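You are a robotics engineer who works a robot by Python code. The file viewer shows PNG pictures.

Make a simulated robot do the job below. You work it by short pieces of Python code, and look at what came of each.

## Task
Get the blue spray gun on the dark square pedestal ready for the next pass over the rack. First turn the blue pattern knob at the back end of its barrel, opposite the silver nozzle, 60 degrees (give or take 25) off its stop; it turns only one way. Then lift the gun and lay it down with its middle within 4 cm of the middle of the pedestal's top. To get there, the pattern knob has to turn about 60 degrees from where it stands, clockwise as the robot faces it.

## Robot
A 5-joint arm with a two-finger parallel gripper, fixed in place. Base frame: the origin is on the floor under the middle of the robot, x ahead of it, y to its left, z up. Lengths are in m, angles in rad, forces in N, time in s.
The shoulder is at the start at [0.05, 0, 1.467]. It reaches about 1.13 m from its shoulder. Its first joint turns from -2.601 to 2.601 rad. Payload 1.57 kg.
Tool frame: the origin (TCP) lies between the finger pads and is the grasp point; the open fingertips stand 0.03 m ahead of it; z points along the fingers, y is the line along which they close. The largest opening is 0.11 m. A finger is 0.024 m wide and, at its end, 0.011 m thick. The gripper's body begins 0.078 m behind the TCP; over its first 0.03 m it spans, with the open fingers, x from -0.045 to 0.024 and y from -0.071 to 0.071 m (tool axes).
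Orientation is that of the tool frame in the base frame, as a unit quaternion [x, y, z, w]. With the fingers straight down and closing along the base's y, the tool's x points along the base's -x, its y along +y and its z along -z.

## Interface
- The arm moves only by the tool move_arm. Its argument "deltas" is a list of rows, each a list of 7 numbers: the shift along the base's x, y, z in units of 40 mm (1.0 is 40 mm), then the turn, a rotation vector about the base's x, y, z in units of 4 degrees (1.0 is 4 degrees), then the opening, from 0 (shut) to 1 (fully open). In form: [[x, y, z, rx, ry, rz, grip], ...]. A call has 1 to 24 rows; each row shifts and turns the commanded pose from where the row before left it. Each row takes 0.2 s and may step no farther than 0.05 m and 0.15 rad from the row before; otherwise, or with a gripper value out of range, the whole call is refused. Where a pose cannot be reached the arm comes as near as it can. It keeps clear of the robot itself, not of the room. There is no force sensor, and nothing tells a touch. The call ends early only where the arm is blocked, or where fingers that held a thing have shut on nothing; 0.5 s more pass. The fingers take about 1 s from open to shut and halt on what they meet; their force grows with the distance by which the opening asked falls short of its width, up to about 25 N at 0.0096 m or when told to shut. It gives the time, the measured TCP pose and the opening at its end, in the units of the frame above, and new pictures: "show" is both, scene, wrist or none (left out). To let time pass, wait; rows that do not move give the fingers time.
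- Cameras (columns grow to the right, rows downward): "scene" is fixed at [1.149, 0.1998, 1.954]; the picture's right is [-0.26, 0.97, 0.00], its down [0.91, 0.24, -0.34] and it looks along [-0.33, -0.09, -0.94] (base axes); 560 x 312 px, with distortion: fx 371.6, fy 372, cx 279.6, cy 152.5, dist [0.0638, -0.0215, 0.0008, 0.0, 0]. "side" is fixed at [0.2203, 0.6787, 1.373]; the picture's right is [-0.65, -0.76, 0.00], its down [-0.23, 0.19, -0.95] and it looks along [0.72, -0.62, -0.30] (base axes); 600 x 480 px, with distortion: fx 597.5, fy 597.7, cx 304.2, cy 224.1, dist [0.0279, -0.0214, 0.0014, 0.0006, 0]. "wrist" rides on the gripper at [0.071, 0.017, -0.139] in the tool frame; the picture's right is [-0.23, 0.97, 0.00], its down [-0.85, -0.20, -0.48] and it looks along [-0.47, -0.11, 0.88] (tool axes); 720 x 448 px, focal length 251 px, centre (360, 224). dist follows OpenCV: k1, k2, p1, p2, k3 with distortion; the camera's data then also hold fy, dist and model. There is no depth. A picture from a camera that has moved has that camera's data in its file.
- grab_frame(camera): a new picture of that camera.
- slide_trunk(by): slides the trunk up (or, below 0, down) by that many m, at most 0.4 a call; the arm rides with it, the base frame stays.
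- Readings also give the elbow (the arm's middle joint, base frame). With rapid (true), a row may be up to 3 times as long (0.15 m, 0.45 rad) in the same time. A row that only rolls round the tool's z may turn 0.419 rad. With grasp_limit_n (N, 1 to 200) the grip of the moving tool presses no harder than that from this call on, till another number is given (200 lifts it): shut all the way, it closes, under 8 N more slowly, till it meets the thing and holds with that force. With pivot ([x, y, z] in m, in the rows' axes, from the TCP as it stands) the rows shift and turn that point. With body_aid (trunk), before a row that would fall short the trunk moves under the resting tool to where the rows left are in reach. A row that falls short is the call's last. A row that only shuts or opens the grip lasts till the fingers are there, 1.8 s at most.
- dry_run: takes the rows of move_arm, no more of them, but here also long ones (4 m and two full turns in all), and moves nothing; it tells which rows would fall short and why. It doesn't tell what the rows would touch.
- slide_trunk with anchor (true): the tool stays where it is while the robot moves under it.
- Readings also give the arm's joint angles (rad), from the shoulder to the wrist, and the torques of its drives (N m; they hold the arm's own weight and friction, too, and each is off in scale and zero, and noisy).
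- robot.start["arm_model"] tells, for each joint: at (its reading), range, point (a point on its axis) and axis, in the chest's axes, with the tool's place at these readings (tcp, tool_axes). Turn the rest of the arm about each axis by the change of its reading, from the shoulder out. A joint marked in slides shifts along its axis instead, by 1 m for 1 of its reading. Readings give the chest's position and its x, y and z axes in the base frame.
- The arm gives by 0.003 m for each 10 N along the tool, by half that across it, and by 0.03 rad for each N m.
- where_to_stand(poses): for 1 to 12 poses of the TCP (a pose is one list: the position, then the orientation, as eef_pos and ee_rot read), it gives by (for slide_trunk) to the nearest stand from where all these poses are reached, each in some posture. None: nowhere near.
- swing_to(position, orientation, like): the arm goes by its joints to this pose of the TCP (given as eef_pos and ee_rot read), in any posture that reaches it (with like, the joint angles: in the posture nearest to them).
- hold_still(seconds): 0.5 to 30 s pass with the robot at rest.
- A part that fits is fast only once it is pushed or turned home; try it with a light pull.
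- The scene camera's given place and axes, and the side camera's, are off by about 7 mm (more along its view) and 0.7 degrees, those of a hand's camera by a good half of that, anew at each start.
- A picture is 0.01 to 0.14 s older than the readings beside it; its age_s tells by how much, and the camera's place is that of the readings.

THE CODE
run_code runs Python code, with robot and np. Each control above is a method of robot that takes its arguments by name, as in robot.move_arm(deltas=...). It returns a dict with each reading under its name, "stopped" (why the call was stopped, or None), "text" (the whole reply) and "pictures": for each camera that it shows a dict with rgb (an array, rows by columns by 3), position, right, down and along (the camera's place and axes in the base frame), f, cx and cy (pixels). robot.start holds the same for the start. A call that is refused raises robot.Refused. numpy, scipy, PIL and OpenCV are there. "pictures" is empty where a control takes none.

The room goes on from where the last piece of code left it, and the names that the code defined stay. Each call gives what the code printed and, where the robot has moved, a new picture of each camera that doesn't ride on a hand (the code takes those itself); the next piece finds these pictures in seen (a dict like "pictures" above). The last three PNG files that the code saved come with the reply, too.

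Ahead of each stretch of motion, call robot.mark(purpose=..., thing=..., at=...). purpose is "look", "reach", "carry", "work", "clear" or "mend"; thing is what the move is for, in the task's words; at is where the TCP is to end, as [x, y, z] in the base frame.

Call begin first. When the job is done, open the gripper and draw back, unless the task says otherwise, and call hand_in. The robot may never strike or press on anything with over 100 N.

Request:
begin()

```text
The code runs in /workdir/runs/start0.
t: 0.0
eef_pos: [0.6539, -0.1867, 1.2292]
ee_rot: [-0.001, 1.0, 0.001, 0.0]
gripper_width: 0.1102
joint angles: [0.3, 0.0, 0.0, 0.112, 0.0, -1.571, -0.3]
joint torques: [-0.02, 0.03, 0.03, -0.24, 0.02, 0.01, 0.0]
elbow: [0.5581, -0.1568, 1.4668]
trunk travel left (down, up): [-0.962, 0.008]
chest position: [-0.0003, 0.0009, 1.4669]
chest axes: [[1.0, -0.0004, 0.0001], [0.0004, 1.0, 0.0], [-0.0001, 0.0, 1.0]]
at 0 s; pictures: scene, side
```

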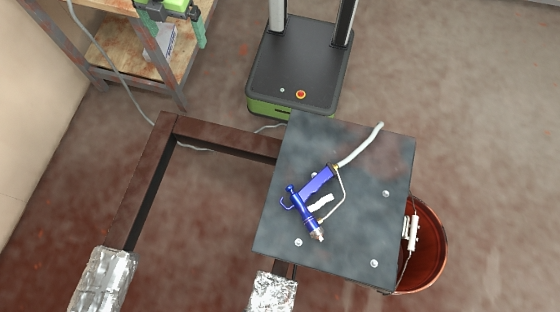

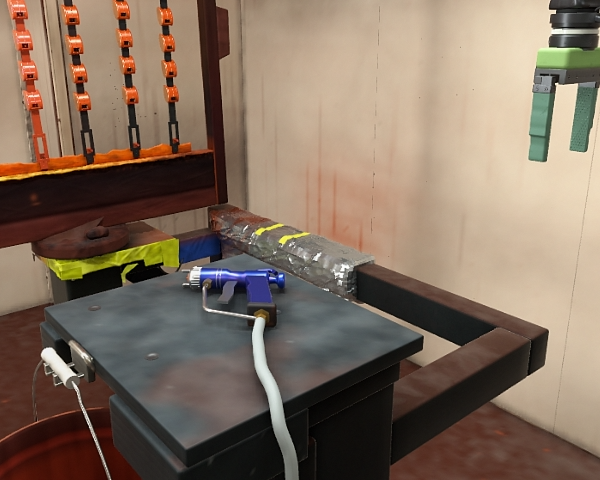

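```python
from PIL import Image
import cv2
s=robot.start
print({k:v for k,v in s.items() if k not in('pictures','text')})
for k,p in s['pictures'].items():
    print(k,{a:b for a,b in p.items() if a!='rgb'})
def crop(p,box,sc,name):
    im=Image.fromarray(p['rgb']).crop(box); im=im.resize((im.width*sc,im.height*sc),Image.BICUBIC); im.save(name)
crop(s['pictures']['scene'],(240,100,440,300),5,'a.png')
crop(s['pictures']['side'],(160,240,320,350),7,'b.png')
w=robot.grab_frame(camera='wrist')
print(w.keys())
p=w['pictures']['wrist'];print({a:b for a,b in p.items() if a!='rgb'})
Image.fromarray(p['rgb']).save('c.png')
```

```text
{'stopped': None, 't': 0.0, 'eef_pos': [0.6539, -0.1867, 1.2292], 'ee_rot': [-0.001, 1.0, 0.001, 0.0], 'gripper_width': 0.1102, 'joint angles': [0.3, 0.0, 0.0, 0.112, 0.0, -1.571, -0.3], 'joint torques': [-0.02, 0.03, 0.03, -0.24, 0.02, 0.01, 0.0], 'elbow': [0.5581, -0.1568, 1.4668], 'trunk travel left (down, up)': [-0.962, 0.008], 'chest position': [-0.0003, 0.0009, 1.4669], 'chest axes': [[1.0, -0.0004, 0.0001], [0.0004, 1.0, 0.0], [-0.0001, 0.0, 1.0]], 'arm_model': {'at': [0.30002, 0.0, 0.0, 0.1124, 0.0, -1.5708, -0.29967], 'range': [[-2.56563, 2.56563], [0.0, 0.0], [0.0, 0.0], [0.0, 0.38397], [-2.86234, 2.86234], [-2.00713, 2.00713], [-3.00197, 3.00197]], 'point': [[0.0501, 0.0, -0.1099], [0.0501, 0.0, 0.0001], [0.4323, -0.1183, 0.0001], [0.5588, -0.1574, 0.0001], [0.5588, -0.1574, 0.0001], [0.6543, -0.187, 0.0001], [0.6543, -0.187, -0.0649]], 'axis': [[-0.0001, 0.0, -1.0], [0.0, 0.0, 0.0], [0.0, 0.0, 0.0], [0.9553, -0.2956, -0.0001], [0.9553, -0.2956, -0.0001], [-0.2956, -0.9553, 0.0001], [-0.0001, -0.0001, -1.0]], 'slides': [False, False, False, True, False, False, False], 'tcp': [0.6543, -0.187, -0.2379], 'tool_axes': [[-1.0, 0.0003, 0.0001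], [0.0003, 1.0, -0.0001], [-0.0001, -0.0001, -1.0]]}}
scene {'position': array([1.149 , 0.1998, 1.954 ]), 'right': array([-0.2563,  0.9666,  0.    ]), 'down': array([ 0.9075,  0.2406, -0.3443]), 'along': array([-0.3328, -0.0882, -0.9389]), 'f': 371.6, 'cx': 279.6, 'cy': 152.5, 'fy': 372.0, 'dist': array([ 0.0638, -0.0215,  0.0008,  0.    ,  0.    ]), 'model': 'radial', 'age_s': 0.025}
wrist {'position': array([ 0.5825, -0.1697,  1.3658]), 'right': array([ 0.2273,  0.9738, -0.0011]), 'down': array([ 0.8546, -0.199 ,  0.4796]), 'along': array([ 0.4667, -0.1098, -0.8776]), 'f': 250.6, 'cx': 360.0, 'cy': 224.0, 'age_s': 0.021}
side {'position': array([0.2203, 0.6787, 1.373 ]), 'right': array([-0.6512, -0.7589,  0.    ]), 'down': array([-0.227 ,  0.1948, -0.9542]), 'along': array([ 0.7241, -0.6214, -0.2991]), 'f': 597.5, 'cx': 304.2, 'cy': 224.1, 'fy': 597.7, 'dist': array([ 0.0279, -0.0214,  0.0014,  0.0006,  0.    ]), 'model': 'radial', 'age_s': 0.042}
dict_keys(['stopped', 'text', 'taken', 'pictures'])
{'position': array([ 0.5825, -0.1697,  1.3658]), 'right': array([ 0.2273,  0.9738, -0.0011]), 'down': array([ 0.8546, -0.199 ,  0.4796]), 'along': array([ 0.4667, -0.1098, -0.8776]), 'f': 250.6, 'cx': 360.0, 'cy': 224.0, 'age_s': 0.021}
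at 0 s; pictures: a.png, b.png, c.png
```

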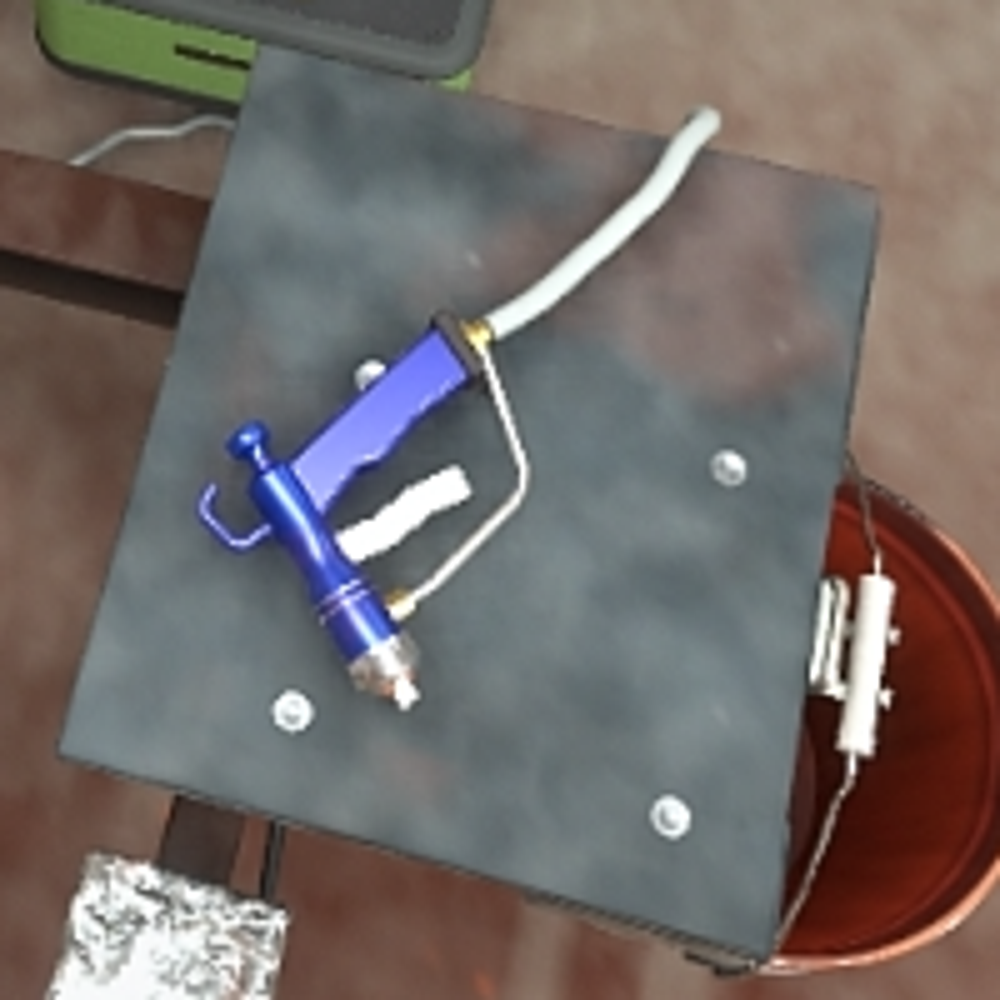

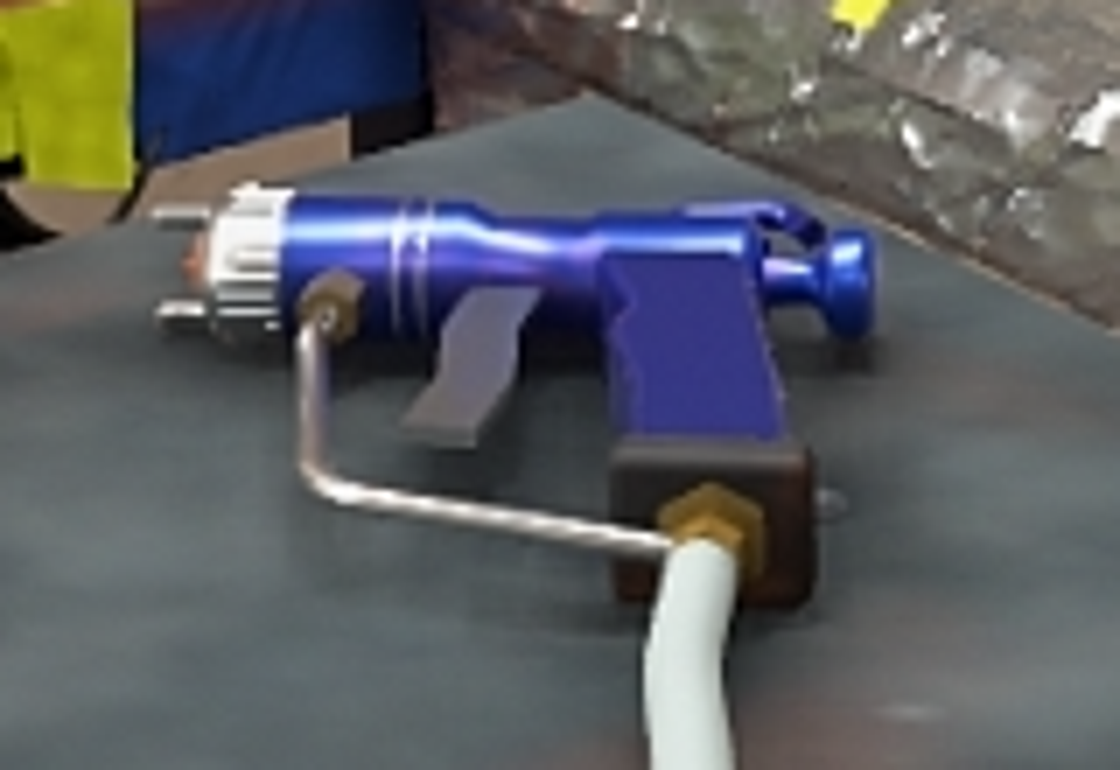

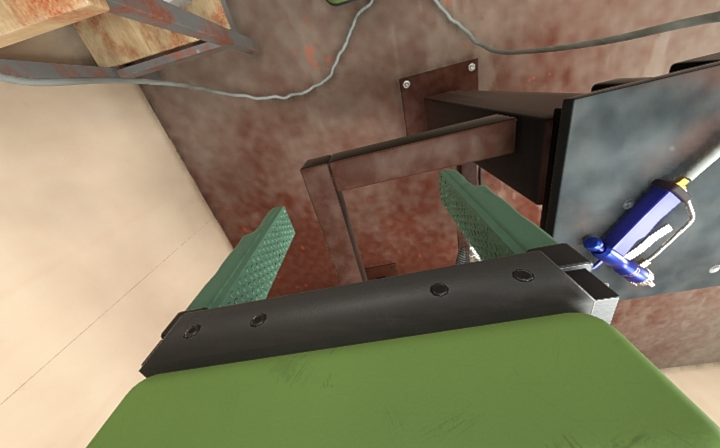

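```python
P0=dict(robot.start['pictures'])
def ray(p,uv):
    if 'dist' in p:
        K=np.array([[p['f'],0,p['cx']],[0,p.get('fy',p['f']),p['cy']],[0,0,1]])
        x,y=cv2.undistortPoints(np.array([[uv]],float),K,np.array(p['dist']))[0,0]
    else: x,y=(uv[0]-p['cx'])/p['f'],(uv[1]-p['cy'])/p['f']
    d=x*p['right']+y*p['down']+p['along'];return np.array(p['position']),d/np.linalg.norm(d)
def proj(p,X):
    X=np.atleast_2d(X)-p['position'];c=np.c_[X@p['right'],X@p['down'],X@p['along']]
    K=np.array([[p['f'],0,p['cx']],[0,p.get('fy',p['f']),p['cy']],[0,0,1]])
    return cv2.projectPoints(c,np.zeros(3),np.zeros(3),K,np.array(p.get('dist',np.zeros(5)),float))[0][:,0]
def tri(obs):
    A=np.zeros((3,3));b=np.zeros(3);R=[ray(*o) for o in obs]
    for o,d in R:
        M=np.eye(3)-np.outer(d,d);A+=M;b+=M@o
    X=np.linalg.solve(A,b);return X,[round(float(np.linalg.norm(np.cross(X-o,d))),4) for o,d in R]
def onz(p,uv,z):
    o,d=ray(p,uv);return o+d*(z-o[2])/d[2]
np.set_printoptions(precision=4,suppress=True)
sc=lambda x,y:(P0['scene'],(240+x/5-.5,100+y/5-.5))
sd=lambda x,y:(P0['side'],(160+x/7-.5,240+y/7-.5))
S=P0['side'];W=P0['wrist']
for n,o in dict(c_nr=[sc(258,46),(S,(423,336)),(W,(574,99))],c_nl=[sc(878,190),(S,(187,450))],c_fl=[sc(772,958),(S,(45,308))],c_fr=[sc(58,750),sd(590,92)],
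 knob=[sc(247,441),sd(850,283),(W,(594,245))],noz=[sc(405,697),sd(175,265)],hose=[sc(490,330),sd(708,545),(W,(685,182))],fit=[sc(400,603),sd(328,310)],bolt1=[sc(729,468),(S,(152,356))],bolt2=[sc(671,817),(S,(94,308))]).items():
    print(n,*tri(o), tri(o[:2]))
crop(P0['wrist'],(540,150,720,320),6,'c.png')
crop(P0['side'],(0,220,460,480),3,'b.png')
```

```text
c_nr [0.6621 0.1026 0.9928] [0.0084, 0.0079, 0.0021] (array([0.6633, 0.1012, 0.9917]), [0.008, 0.008])
c_nl [0.6659 0.4545 0.9935] [0.0076, 0.0076] (array([0.6659, 0.4545, 0.9935]), [0.0076, 0.0076])
c_fl [1.0764 0.4541 0.9967] [0.0096, 0.0096] (array([1.0764, 0.4541, 0.9967]), [0.0096, 0.0096])
c_fr [1.0728 0.1012 0.9967] [0.0069, 0.0069] (array([1.0728, 0.1012, 0.9967]), [0.0069, 0.0069])
knob [0.8975 0.1555 1.014 ] [0.0074, 0.0081, 0.0027] (array([0.8988, 0.1536, 1.0122]), [0.0075, 0.0075])
noz [1.0059 0.2611 1.013 ] [0.0073, 0.0073] (array([1.0059, 0.2611, 1.013 ]), [0.0073, 0.0073])
hose [0.8077 0.2619 1.017 ] [0.009, 0.0088, 0.0004] (array([0.8079, 0.2619, 1.0173]), [0.0089, 0.0089])
fit [0.9613 0.2489 1.0129] [0.0072, 0.0072] (array([0.9613, 0.2489, 1.0129]), [0.0072, 0.0072])
bolt1 [0.8449 0.4    0.9969] [0.0076, 0.0076] (array([0.8449, 0.4   , 0.9969]), [0.0076, 0.0076])
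bolt2 [1.0262 0.3996 0.9971] [0.0077, 0.0077] (array([1.0262, 0.3996, 0.9971]), [0.0077, 0.0077])
at 0 s; pictures: c.png, b.png
```

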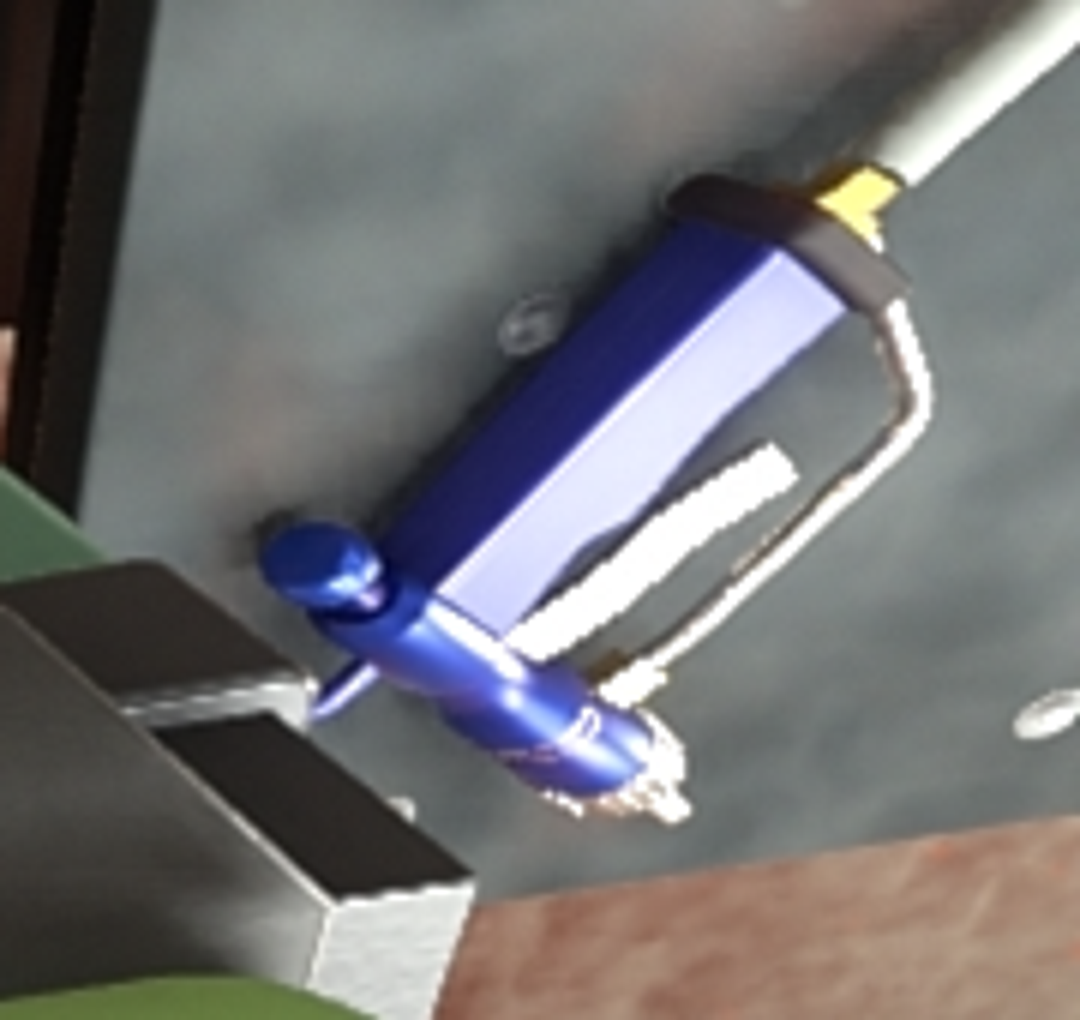

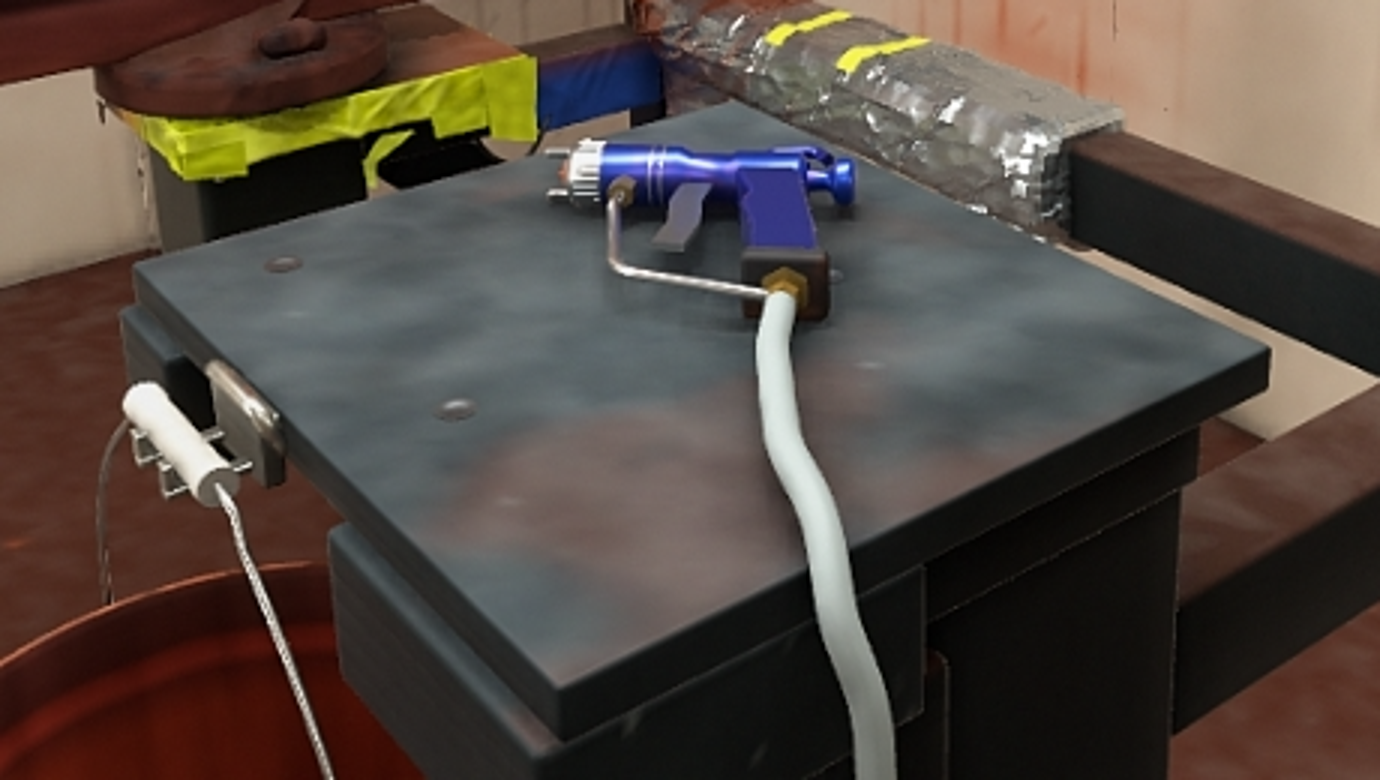

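```python
def avg(cam,n=8):
    L=[robot.grab_frame(camera=cam)['pictures'][cam] for _ in range(n)]
    p=dict(L[-1]);p['rgb']=np.mean([l['rgb'].astype(float) for l in L],0).round().astype(np.uint8);return p
P0={c:avg(c) for c in('scene','side','wrist')}
from PIL import ImageDraw
def gcrop(p,box,sc,name,pts=None,step=10,gam=1.0):
    a=(255*(p['rgb']/255.)**gam).astype(np.uint8)
    im=Image.fromarray(a).crop(box); im=im.resize((im.width*sc,im.height*sc),Image.BICUBIC);d=ImageDraw.Draw(im)
    for x in range(-(-box[0]//step)*step,box[2],step):
        X=(x-box[0]+.5)*sc;d.line([X,0,X,8],fill='yellow');d.text((X+2,8),str(x),fill='yellow')
    for y in range(-(-box[1]//step)*step,box[3],step):
        Y=(y-box[1]+.5)*sc;d.line([0,Y,8,Y],fill='yellow');d.text((10,Y-5),str(y),fill='yellow')
    if pts is not None:
        for u,v in proj(p,np.array(pts)):
            X=(u-box[0]+.5)*sc;Y=(v-box[1]+.5)*sc;d.ellipse([X-2,Y-2,X+2,Y+2],fill='red')
    im.save(name)
from scipy.spatial.transform import Rotation as Rot
def tips(r):
    R=Rot.from_quat(r['ee_rot']);w=r['gripper_width']/2
    return np.array(r['eef_pos'])+R.apply([[x,s*(w+t),0.03] for s in(-1,1) for x in(-.012,.012) for t in(0,.011)])
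T=tips(robot.start)
gcrop(P0['side'],(510,70,600,170),10,'a.png',T)
gcrop(P0['scene'],(125,0,225,60),10,'b.png',T)
gcrop(P0['wrist'],(230,150,520,280),5,'c.png',T)
for c in P0: print(c,proj(P0[c],T))
```

```text
scene [[154.1925  34.6244]
 [149.8651  33.6115]
 [157.7467  26.6585]
 [153.4545  25.6598]
 [197.7731  44.7715]
 [202.149   45.7844]
 [200.9768  36.6588]
 [205.318   37.6565]]
side [[563.2051 151.6052]
 [566.6191 150.7849]
 [578.2873 153.7506]
 [581.6573 152.8995]
 [526.1093 160.5213]
 [522.0911 161.4875]
 [541.6089 163.0176]
 [537.6292 164.0235]]
wrist [[293.8902 231.452 ]
 [280.5106 234.2367]
 [282.2472 203.6809]
 [268.1288 206.8233]
 [438.0371 201.4508]
 [453.5182 198.2287]
 [435.0587 169.6694]
 [451.5474 165.9995]]
at 0 s; pictures: a.png, b.png, c.png
```

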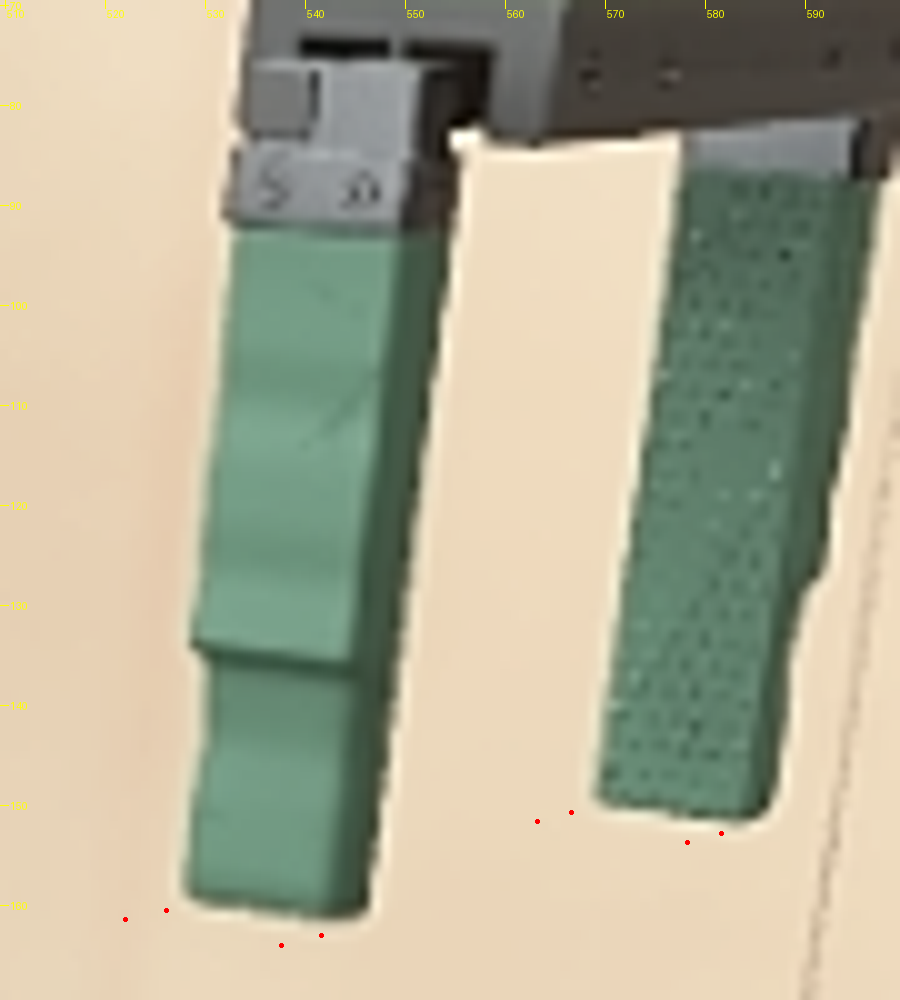

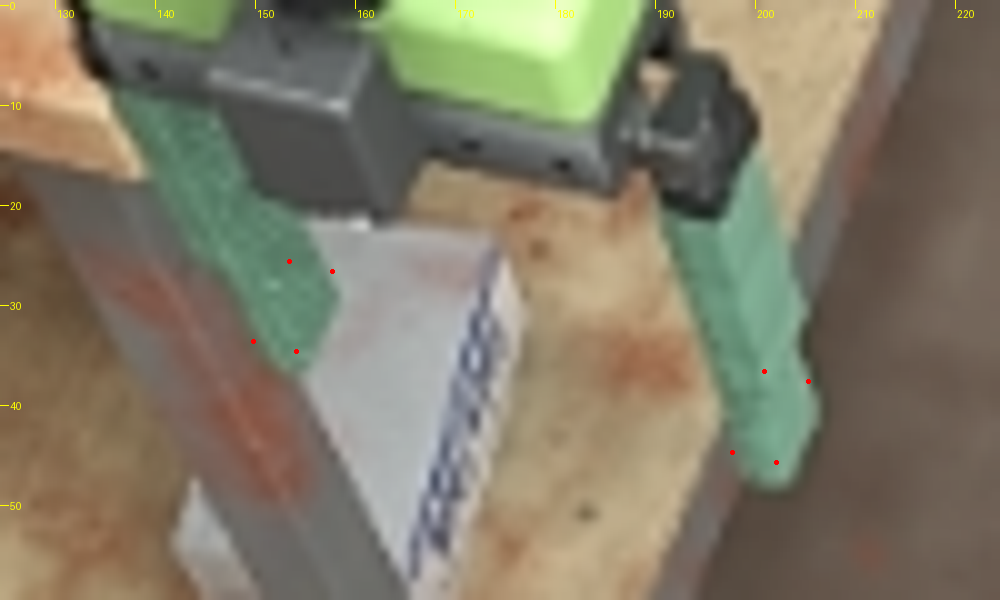

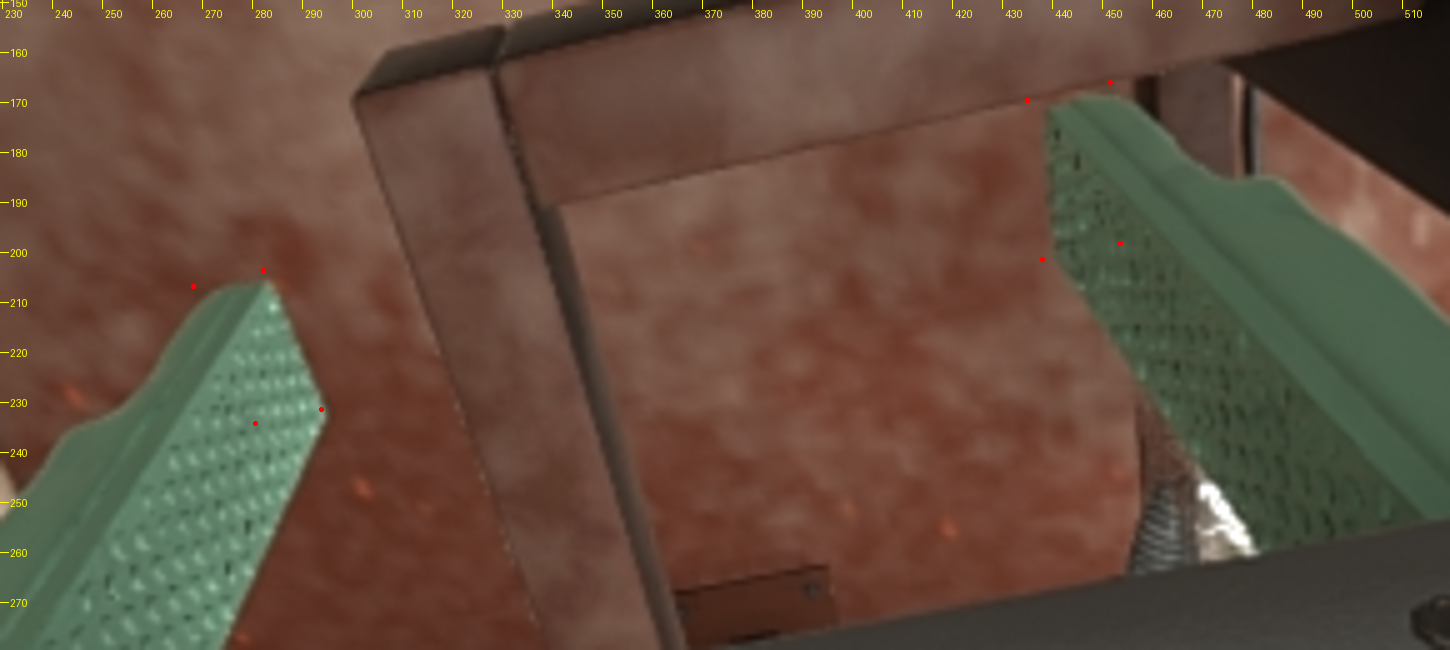

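```python
gcrop(P0['side'],(175,250,295,335),11,'a.png',gam=.7)
gcrop(P0['scene'],(270,155,355,255),11,'b.png',gam=.8)
gcrop(P0['wrist'],(550,85,720,305),6,'c.png',gam=.7)
```

```text
at 0 s; pictures: a.png, b.png, c.png
```

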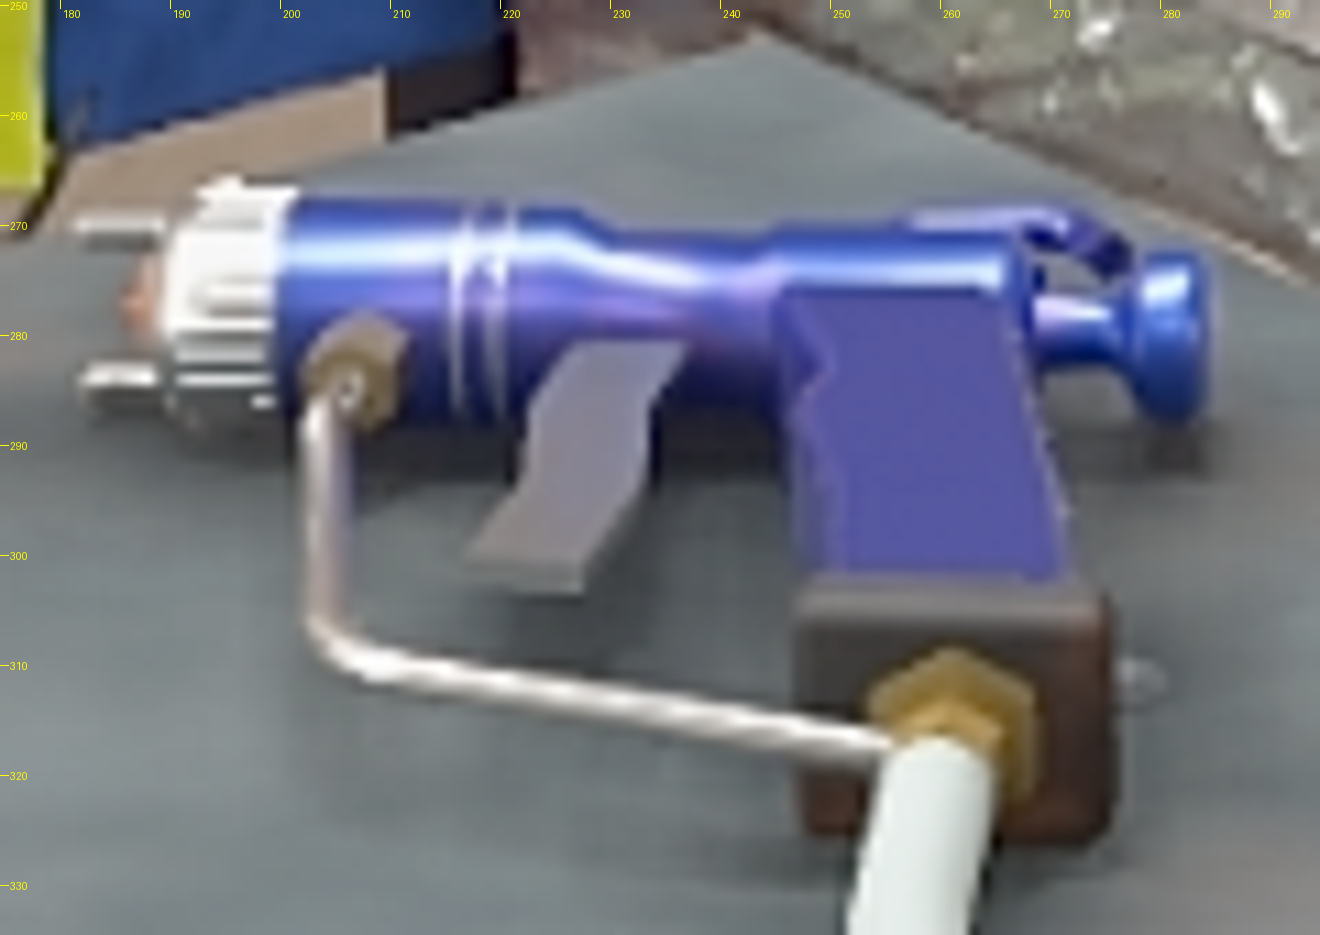

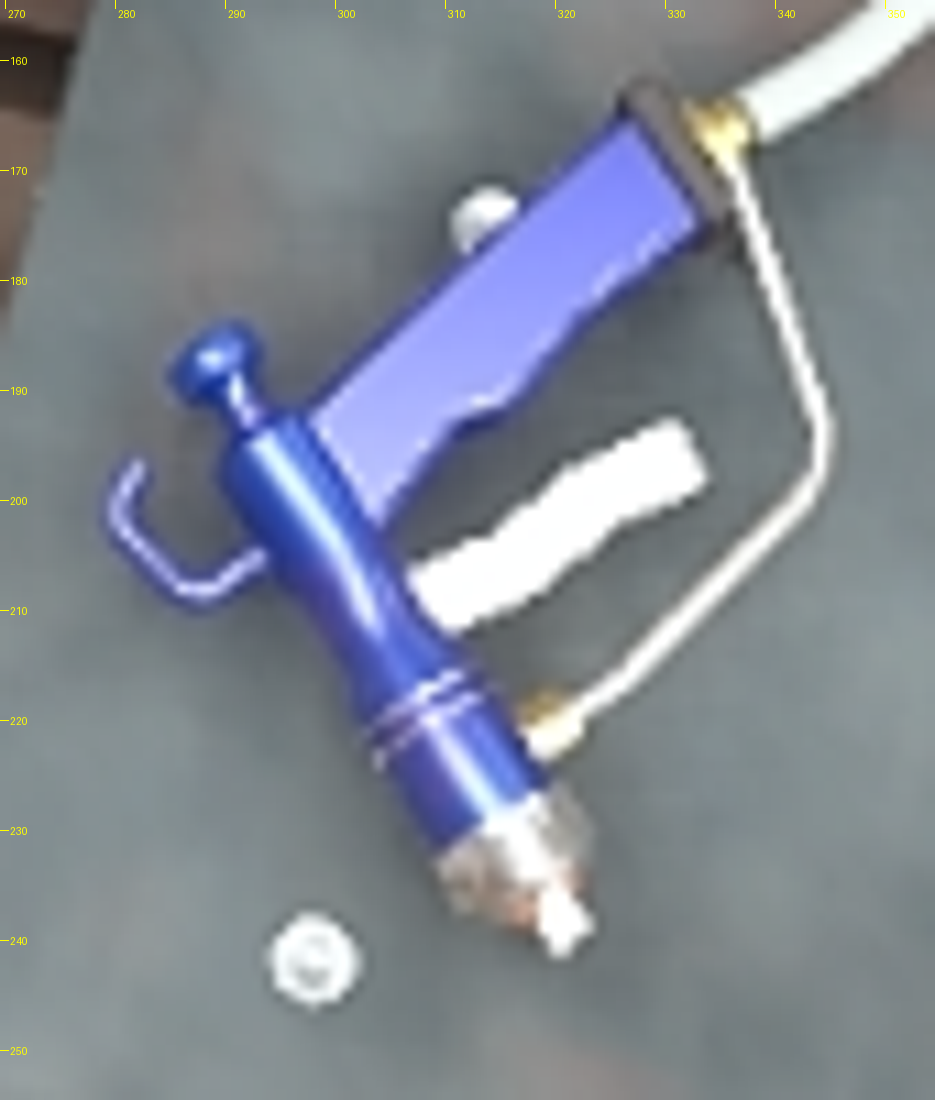

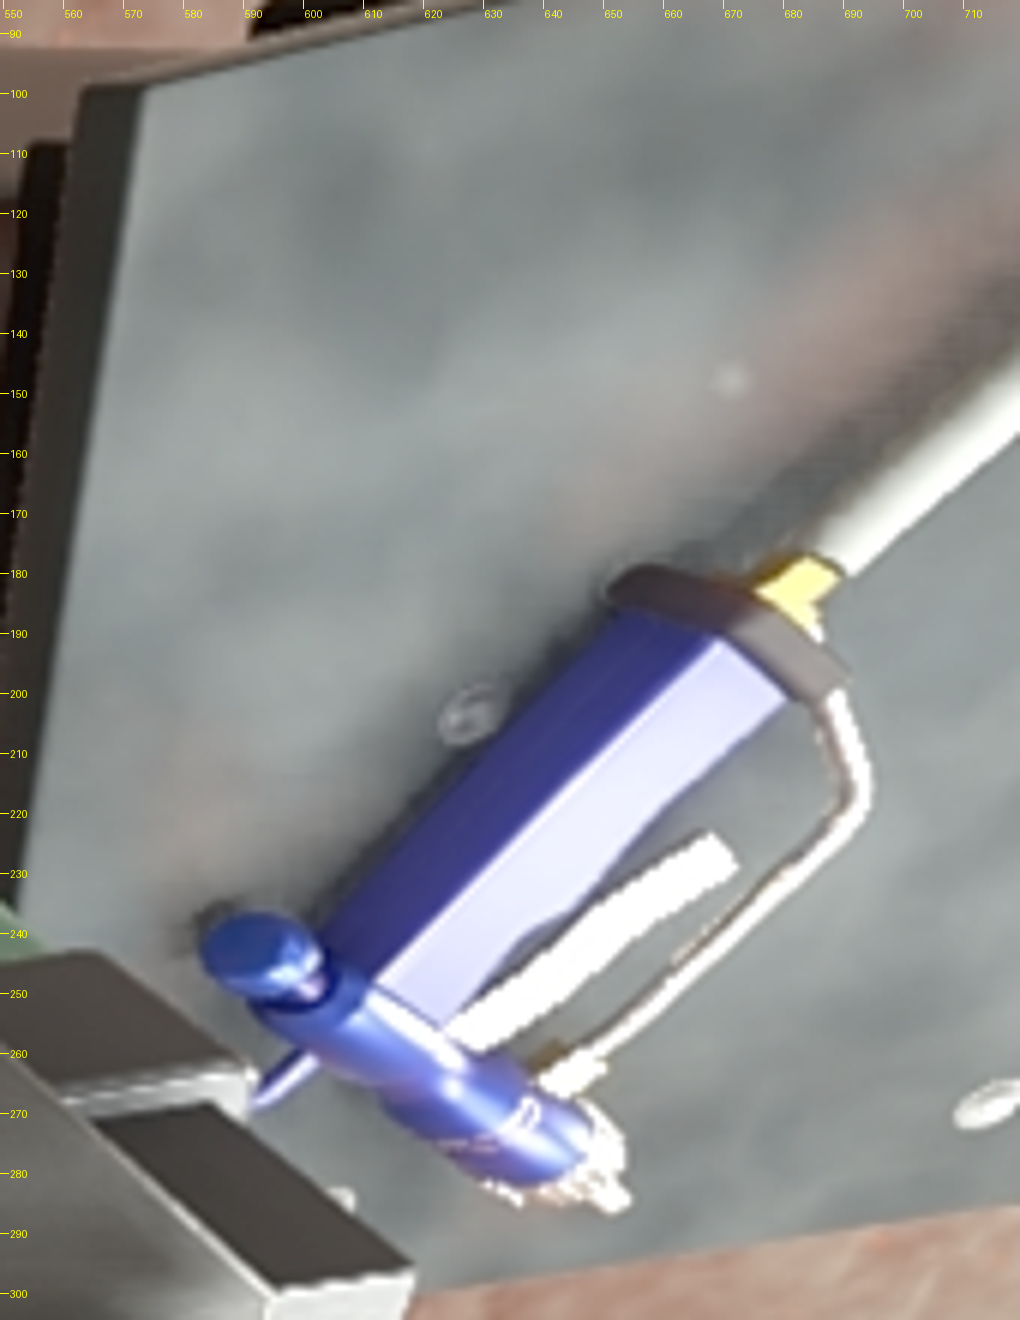

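```python
from scipy.optimize import least_squares
def cp(box,s): return lambda x,y:(box[0]+x/s-.5,box[1]+y/s-.5)
A=cp((175,250),11);B=cp((270,155),11);C=cp((550,85),6);D=cp((240,100),5);E=cp((0,220),3)
PIC={'sc':('scene',P0['scene']),'sd':('side',P0['side']),'w0':('wrist',P0['wrist'])}
OBS={
'c_nr':[('sc',D(258,46)),('sd',E(1270,347)),('w0',C(146,86))],
'c_nl':[('sc',D(878,190)),('sd',E(558,688))],
'c_fl':[('sc',D(772,958)),('sd',E(133,265))],
'c_fr':[('sc',D(58,750)),('sd',A(762,32))],
'b_nl':[('sc',D(729,468)),('sd',E(455,409))],
'b_fl':[('sc',D(671,817)),('sd',E(283,264)),('w0',C(990,1104))],
'b_nr':[('sc',B(486,220)),('sd',A(1130,680)),('w0',C(472,714))],
'b_fr':[('sc',B(314,960))],
'spot':[('sc',D(473,258)),('sd',E(870,366)),('w0',C(733,380))],
'knob':[('sc',B(216,364)),('sd',A(1172,337)),('w0',C(261,955))],
'h1':[('sc',B(313,417)),('sd',A(1003,290)),('w0',C(376,982))],
'h2':[('sc',B(632,122)),('w0',C(720,640))],
'h3':[('sc',B(378,524)),('sd',A(780,290)),('w0',C(442,1025))],
'trig1':[('sc',B(678,420)),('sd',A(585,568)),('w0',C(713,832))],
'trig2':[('sc',B(709,482)),('sd',A(468,562)),('w0',C(738,866))],
'horn':[('sc',B(574,946)),('sd',A(76,225)),('w0',C(622,1207))],
'hooktip':[('sc',B(138,462)),('sd',A(1120,262))],
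}
TABLE=['c_nr','c_nl','c_fl','c_fr','spot'];BOLT=['b_nl','b_fl','b_nr','b_fr']
F=cp((510,70),10);G=cp((125,0),10);H=cp((230,150),5)
KN=[('sd',T[0],F(592,806)),('sd',T[2],F(745,824)),('sd',T[5],F(183,903)),('sd',T[6],F(368,915)),
('sc',T[0],G(303,378)),('sc',T[2],G(341,295)),('sc',T[4],G(742,482)),('sc',T[5],G(790,492)),('sc',T[7],G(822,410)),
('w0',T[0],H(327,415)),('w0',T[2],H(270,279)),('w0',T[4],H(1054,260)),('w0',T[6],H(1043,102))]
def corr(p,c):
    M=np.array([p['right'],p['down'],p['along']]).T
    M2=M@Rot.from_rotvec(c[3:]).as_matrix();q=dict(p);q['position']=np.array(p['position'])+M@c[:3]
    q['right'],q['down'],q['along']=M2.T;return q
CI={'scene':0,'side':1,'wrist':2}
def BA():
    names=list(OBS)
    X0=[tri([(PIC[k][1],uv) for k,uv in OBS[n]])[0] if len(OBS[n])>1 else onz(PIC[OBS[n][0][0]][1],OBS[n][0][1],.995) for n in names]
    def res(x,v=False):
        c=x[:18].reshape(3,6);zt=x[18];X=x[19:].reshape(-1,3);r=[]
        Q={k:corr(p,c[CI[cam]]) for k,(cam,p) in PIC.items()}
        for n,P in zip(names,X):
            e=[proj(Q[k],P)[0]-uv for k,uv in OBS[n]]
            if v: print(n,P,np.round(np.ravel(e),1))
            r+=list(np.ravel(e)/.5)
            if n in TABLE:r.append((P[2]-zt)/.0004)
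            if n in BOLT:r.append((P[2]-zt-.001)/.001)
        for k,P,uv in KN:
            e=proj(Q[k],P)[0]-uv;r+=list(e/.7)
            if v:print(k,e.round(1),end=' ')
        for i,s in enumerate([1,1,.55]):
            r+=list(c[i]/(s*np.array([.004,.004,.007,.008,.008,.008])))
        return np.array(r)
    o=least_squares(res,np.r_[np.zeros(18),.995,np.ravel(X0)],loss='soft_l1',x_scale=.005)
    res(o.x,True);sd_=np.sqrt(np.diag(np.linalg.inv(o.jac.T@o.jac)))
    print('\n',o.x[:18].reshape(3,6),'zt',o.x[18],sd_[18],'knob sd',sd_[19:].reshape(-1,3)[names.index('knob')])
    return o.x[:18].reshape(3,6),o.x[18],dict(zip(names,o.x[19:].reshape(-1,3)))
CC,ZT,PT=BA()
```

```text
c_nr [0.661  0.1012 0.9941] [ 0.1 -0.7  0.2 -0.2  0.3  0.3]
c_nl [0.6623 0.4548 0.9944] [ 0.1  0.   0.  -0. ]
c_fl [1.0706 0.4565 0.9943] [-0.5 -0.4 -0.4 -0.2]
c_fr [1.0704 0.1036 0.9945] [0.3 0.9 0.6 0.2]
b_nl [0.8408 0.4014 0.9957] [0.1 0.2 0.1 0.1]
b_fl [1.0213 0.4014 0.9952] [0.1 0.2 0.2 0.1 0.1 0. ]
b_nr [0.8389 0.2083 0.9961] [-0.2 -0.2 -0.7 -0.2 -0.3 -0.6]
b_fr [1.0204 0.2106 0.9954] [ 0. -0.]
spot [0.7601 0.248  0.9945] [-0.   0.4  0.   0.1 -0.1 -0.1]
knob [0.8956 0.1555 1.0114] [ 0.1  0.2  0.  -0.2 -0.1 -0.2]
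h1 [0.9039 0.1789 1.0215] [-0.6 -0.3 -0.2  0.2  0.1  0.1]
h2 [0.815  0.2364 1.0212] [-0.2  0.1  0.1 -0.1]
h3 [0.925  0.2012 1.0207] [0.  0.  0.2 0.3 0.1 0.3]
trig1 [0.8806 0.263  1.0131] [-0.1 -0.1  0.   0.2  0.1  0.2]
trig2 [0.8932 0.273  1.0129] [-0.1 -0.1 -0.1 -0.1 -0.  -0.1]
horn [1.0055 0.2664 1.0236] [ 0.6 -0.2 -0.1 -0.3 -0.3 -0.1]
hooktip [0.9229 0.1435 1.0108] [ 0.1  0.1  0.1 -0. ]
sd [-0.1 -0.3] sd [-0.2  0.1] sd [-0.5 -0.1] sd [0.6 0.3] sc [0.4 0. ] sc [0.2 0.4] sc [ 0.1 -0.2] sc [-0.3 -0.2] sc [-0.3 -0.2] w0 [0.2 0.1] w0 [-0.2 -0.7] w0 [0.3 0.4] w0 [-0.5 -0. ] 
 [[-0.0002 -0.0007  0.0049  0.0072 -0.0029 -0.0006]
 [-0.0007 -0.0004 -0.0012 -0.0041 -0.0069 -0.0023]
 [-0.0012 -0.0005  0.0017  0.001  -0.0009  0.0029]] zt 0.9944081529908532 0.0016179538049656945 knob sd [0.0018 0.0019 0.0016]
at 0 s; pictures: none, as the robot has not moved
```

```python
K=PT['knob'].copy();PSI=np.radians(45.2)
def axes():
    a=np.array([np.cos(PSI),np.sin(PSI),0]);return a,np.cross([0,0,1],a)
def kpose(th,beta=60,ar=-.002,ur=-.0035,back=0,lat=0):
    a,h=axes();Rt=Rot.from_rotvec(a*np.radians(th));u=Rt.apply([0,0,1.]);y=Rt.apply(h);b=np.radians(beta)
    z=a*np.sin(b)-u*np.cos(b);x=np.cross(y,z)
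    R=Rot.from_matrix(np.array([x,y,z]).T)
    return K+ar*a+ur*u+lat*y-R.apply([.012,0,.03])-back*z,R
def rows(poses,p,R):
    out=[]
    for q,Q,g in poses:
        out.append([*((q-p)/.04),*(np.degrees((Q*R.inv()).as_rotvec())/4),float(g)]);p,R=q,Q
    return [[float(v) for v in r] for r in out]
def line(p,R,q,Q,g0,g1,n,ease=True):
    rv=(Q*R.inv()).as_rotvec();L=[]
    for i in range(1,n+1):
        s=i/n;s=s*s*(3-2*s) if ease else s
        L.append((p+(q-p)*s,Rot.from_rotvec(rv*s)*R,g0+(g1-g0)*s))
    return L
p0=np.array(robot.start['eef_pos']);R0=Rot.from_quat(robot.start['ee_rot'])
pp,Rp=kpose(-30,back=.07);print(pp,Rp.as_quat(),np.degrees((Rp*R0.inv()).magnitude()))
print(robot.dry_run(deltas=rows(line(p0,R0,pp,Rp,1,.3,20),p0,R0))['text'])
print(robot.dry_run(deltas=rows([(pp,Rp,.3)]+[(*kpose(t),.2) for t in range(-30,31,10)],p0,R0))['text'])
for t in(-30,0,30):
    q,Q=kpose(t);print(q,robot.where_to_stand(poses=[[*map(float,q),*map(float,Q.as_quat())]])['text'])
QS=corr(P0['scene'],CC[0]);QD=corr(P0['side'],CC[1])
print('rail corner',tri([(QS,(160,111)),(QD,(549,329))]))
```

```text
[0.8172 0.1169 1.0607] [-0.4409  0.7225 -0.0213  0.532 ] 87.39988965703252
would fall short: row 2, 3, 4, 5, 6, 7, 8, 9, 10, 11, 12, 13, 14, 15, 16, 17, 18, 19 (row 2: the arm can't take that pose from this posture; short by 0.008 m and 0.035 rad; no clear posture reaches the last pose from here; with body_aid the robot looks for a place from which the rows are in reach)
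would fall short: row 1, 2, 3, 4, 5, 6, 7, 8 (row 1: the arm can't take that pose from this posture; short by 0.381 m and 1.501 rad; no clear posture reaches the last pose from here; with body_aid the robot looks for a place from which the rows are in reach)
[0.8723 0.1476 1.0304] by: None
[0.8801 0.1399 1.0333] by: None
[0.8879 0.1322 1.0304] by: None
rail corner (array([ 0.7036, -0.333 ,  0.8396]), [0.0021, 0.0021])
at 0 s; pictures: scene, side
```

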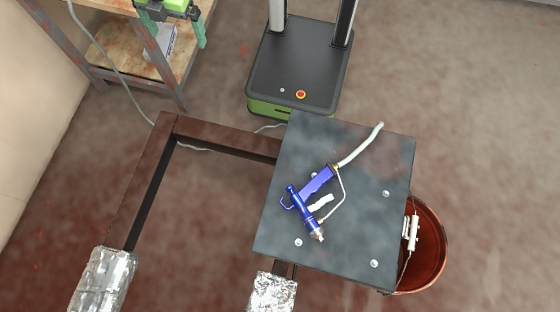

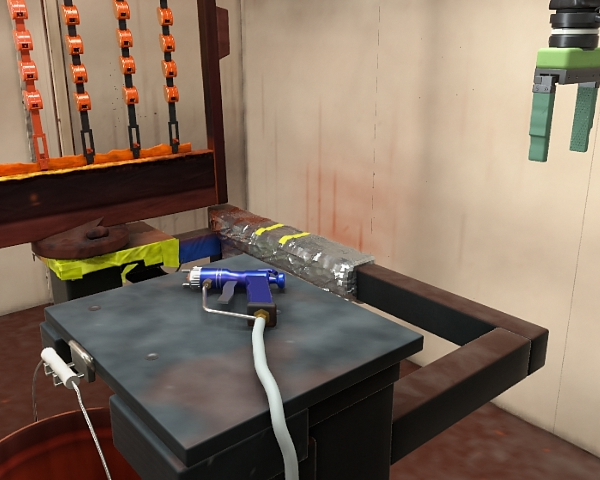

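```python
AM=robot.start['arm_model'];JI=[0,3,4,5,6]
def fk(q,zc,chest=np.array([0,0.0,0])):
    p=np.array(AM['tcp']);R=Rot.from_matrix(np.array(AM['tool_axes']).T)
    for j in JI[::-1]:
        d=q[j]-AM['at'][j];ax=np.array(AM['axis'][j]);ax=ax/np.linalg.norm(ax);o=np.array(AM['point'][j])
        if AM['slides'][j]:p=p+ax*d
        else:
            r=Rot.from_rotvec(ax*d);p=o+r.apply(p-o);R=r*R
    return p+chest+[0,0,zc],R
def ik(p,R,x0=None):
    def full(x):q=np.zeros(7);q[JI]=x[:5];return q
    def f(x):
        a,b=fk(full(x),x[5]);return np.r_[a-p,.3*(b*R.inv()).as_rotvec()]
    o=least_squares(f,[0,.2,0,-1.2,0,1.2] if x0 is None else x0);return o.x
for b in(60,45,15):
  for t in(-30,-15,0,15,30):
    q,Q=kpose(t,b);print(b,t,ik(q,Q),robot.where_to_stand(poses=[[*map(float,q),*map(float,Q.as_quat())]])['text'])
for d in(-.1,-.25,-.5,-1,-1.5,-2,-4):
    print(d,robot.dry_run(deltas=[[0,0,d,0,0,0,1]])['text'])
print(robot.dry_run(deltas=[[0,0,-.25,0,0,0,1]]*20)['text'])
print(robot.dry_run(deltas=[[.5,.5,0,0,0,1,1]]*10)['text'])
print(robot.where_to_stand(poses=[[.87,.2,1.03,0,1,0,0]])['text'])
```

```text
60 -30 [-0.0681  0.1162  0.7254 -0.617  -1.4149  1.1333] by: None
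60 -15 [-0.0294  0.1391  0.8054 -0.7711 -1.2674  1.1474] by: None
60 0 [ 0.0092  0.1647  0.8924 -0.9216 -1.1173  1.1522] by: None
60 15 [ 0.045   0.1913  0.9854 -1.0632 -0.9589  1.1474] by: None
60 30 [ 0.076   0.2168  1.0857 -1.1902 -0.7894  1.1333] by: None
45 -30 [-0.1444  0.1342  0.2283 -0.6798 -0.9748  1.1797] by: None
45 -15 [-0.0896  0.1635  0.4324 -0.8514 -0.9731  1.1992] by: None
45 0 [-0.0358  0.1969  0.6    -1.0287 -0.9245  1.2058] by: None
45 15 [ 0.013   0.2322  0.7495 -1.2024 -0.8393  1.1992] by: None
45 30 [ 0.0545  0.2666  0.8948 -1.3632 -0.7222  1.1798] by: None
15 -30 [-0.2794  0.2203 -0.3394 -1.091  -0.4962  1.2351] by: None
15 -15 [-0.2089  0.2526 -0.0719 -1.2094 -0.6014  1.261 ] by: None
15 0 [-0.1399  0.2912  0.1606 -1.3631 -0.6657  1.2698] by: None
15 15 [-0.0774  0.3333  0.3668 -1.538  -0.6829  1.261 ] by: None
15 30 [-0.0247  0.3752  0.5629 -1.7187 -0.6509  1.2352] by: None
-0.1 would fall short: row 1 (row 1: the arm can't take that pose from this posture; short by 0.004 m and 0.0 rad; no clear posture reaches the last pose from here; with body_aid the robot looks for a place from which the rows are in reach)
-0.25 would fall short: row 1 (row 1: the arm can't take that pose from this posture; short by 0.01 m and 0.0 rad; no clear posture reaches the last pose from here; with body_aid the robot looks for a place from which the rows are in reach)
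-0.5 would fall short: row 1 (row 1: the arm can't take that pose from this posture; short by 0.02 m and 0.0 rad; no clear posture reaches the last pose from here; with body_aid the robot looks for a place from which the rows are in reach)
-1 would fall short: row 1 (row 1: the arm can't take that pose from this posture; short by 0.039 m and 0.0 rad; no clear posture reaches the last pose from here; with body_aid the robot looks for a place from which the rows are in reach)
-1.5 would fall short: row 1 (row 1: the arm can't take that pose from this posture; short by 0.06 m and 0.0 rad; no clear posture reaches the last pose from here; with body_aid the robot looks for a place from which the rows are in reach)
-2 would fall short: row 1 (row 1: the arm can't take that pose from this posture; short by 0.079 m and 0.0 rad; no clear posture reaches the last pose from here; with body_aid the robot looks for a place from which the rows are in reach)
-4 would fall short: row 1 (row 1: the arm can't take that pose from this posture; short by 0.159 m and 0.0 rad; no clear posture reaches the last pose from here; with body_aid the robot looks for a place from which the rows are in reach)
would fall short: row 1, 2, 3, 4, 5, 6, 7, 8, 9, 10, 11, 12, 13, 14, 15, 16, 17, 18, 19, 20 (row 1: the arm can't take that pose from this posture; short by 0.01 m and 0.0 rad; the last pose is in reach with the trunk moved by -0.2 m; with body_aid the robot looks for a place from which the rows are in reach)
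every row is in reach
by: -0.2
at 0 s; pictures: scene, side
```

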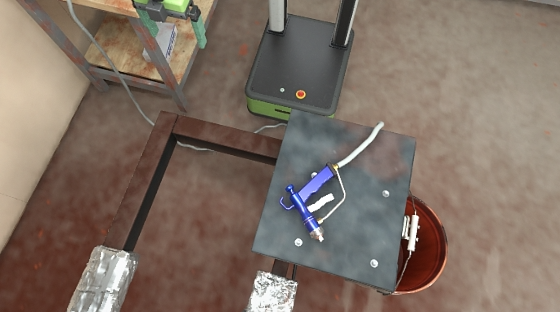

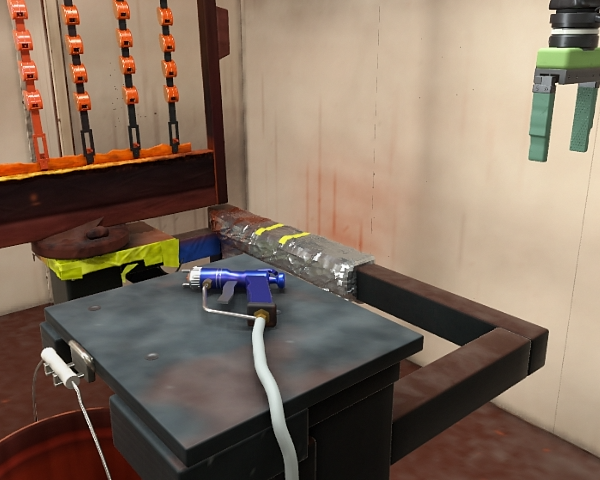

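```python
def full(x):q=np.zeros(7);q[JI]=x[:5];return q
a,h=axes()
pg,Rg=kpose(-30);pre=pg-.04*a
x1=ik(pre,Rg);x0=ik(p0,R0);print(x0,x1)
L=[];n=18
for i in range(1,n+1):
    s=i/n;s=s*s*(3-2*s);x=x0+(x1-x0)*s
    L.append((*fk(full(x),x0[5]-{n-1:.003,n:.012}.get(i,0)),1+(.034/.11-1)*s))
rw=rows(L,p0,R0);print(robot.dry_run(deltas=rw)['text'])
robot.mark(purpose='reach',thing='blue pattern knob',at=[float(v) for v in pg])
r=robot.move_arm(deltas=rw);print(r['text']);print(L[-1][0],L[-1][1].as_quat())
P1={c:avg(c) for c in('scene','side','wrist')};r1=r
Image.fromarray(P1['wrist']['rgb']).save('c.png')
```

```text
[ 0.3005  0.1121  0.002  -1.5713 -0.3025  1.4671] [-0.0246  0.0867  0.769  -0.6466 -1.469   1.1333]
would fall short: row 18 (row 18: the arm can't take that pose from this posture; short by 0.009 m and 0.017 rad; no clear posture reaches the last pose from here; with body_aid the robot looks for a place from which the rows are in reach)
t: 4.3
eef_pos: [0.8415, 0.1179, 1.362]
ee_rot: [-0.439, 0.726, -0.02, 0.529]
gripper_width: 0.0332
joint angles: [-0.023, 0.0, 0.0, 0.087, 0.763, -0.653, -1.457]
joint torques: [-0.57, 0.02, 0.03, -0.21, 0.54, 0.74, -0.01]
elbow: [0.5557, 0.0125, 1.4648]
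out of reach, approached as far as the arm can: row 18 (row 18: the arm can't take that pose from this posture; short by 0.01 m and 0.017 rad)
joints allow a turn about the tool's z of: [4.363, -1.571]
trunk travel left (down, up): [-0.962, 0.008]
chest position: [-0.0003, -0.0002, 1.465]
chest axes: [[1.0, -0.0004, 0.0001], [0.0004, 1.0, 0.0], [-0.0001, 0.0, 1.0]]
[0.8441 0.1192 1.3521] [-0.4409  0.7225 -0.0213  0.532 ]
at 4 s; pictures: scene, side, c.png
```

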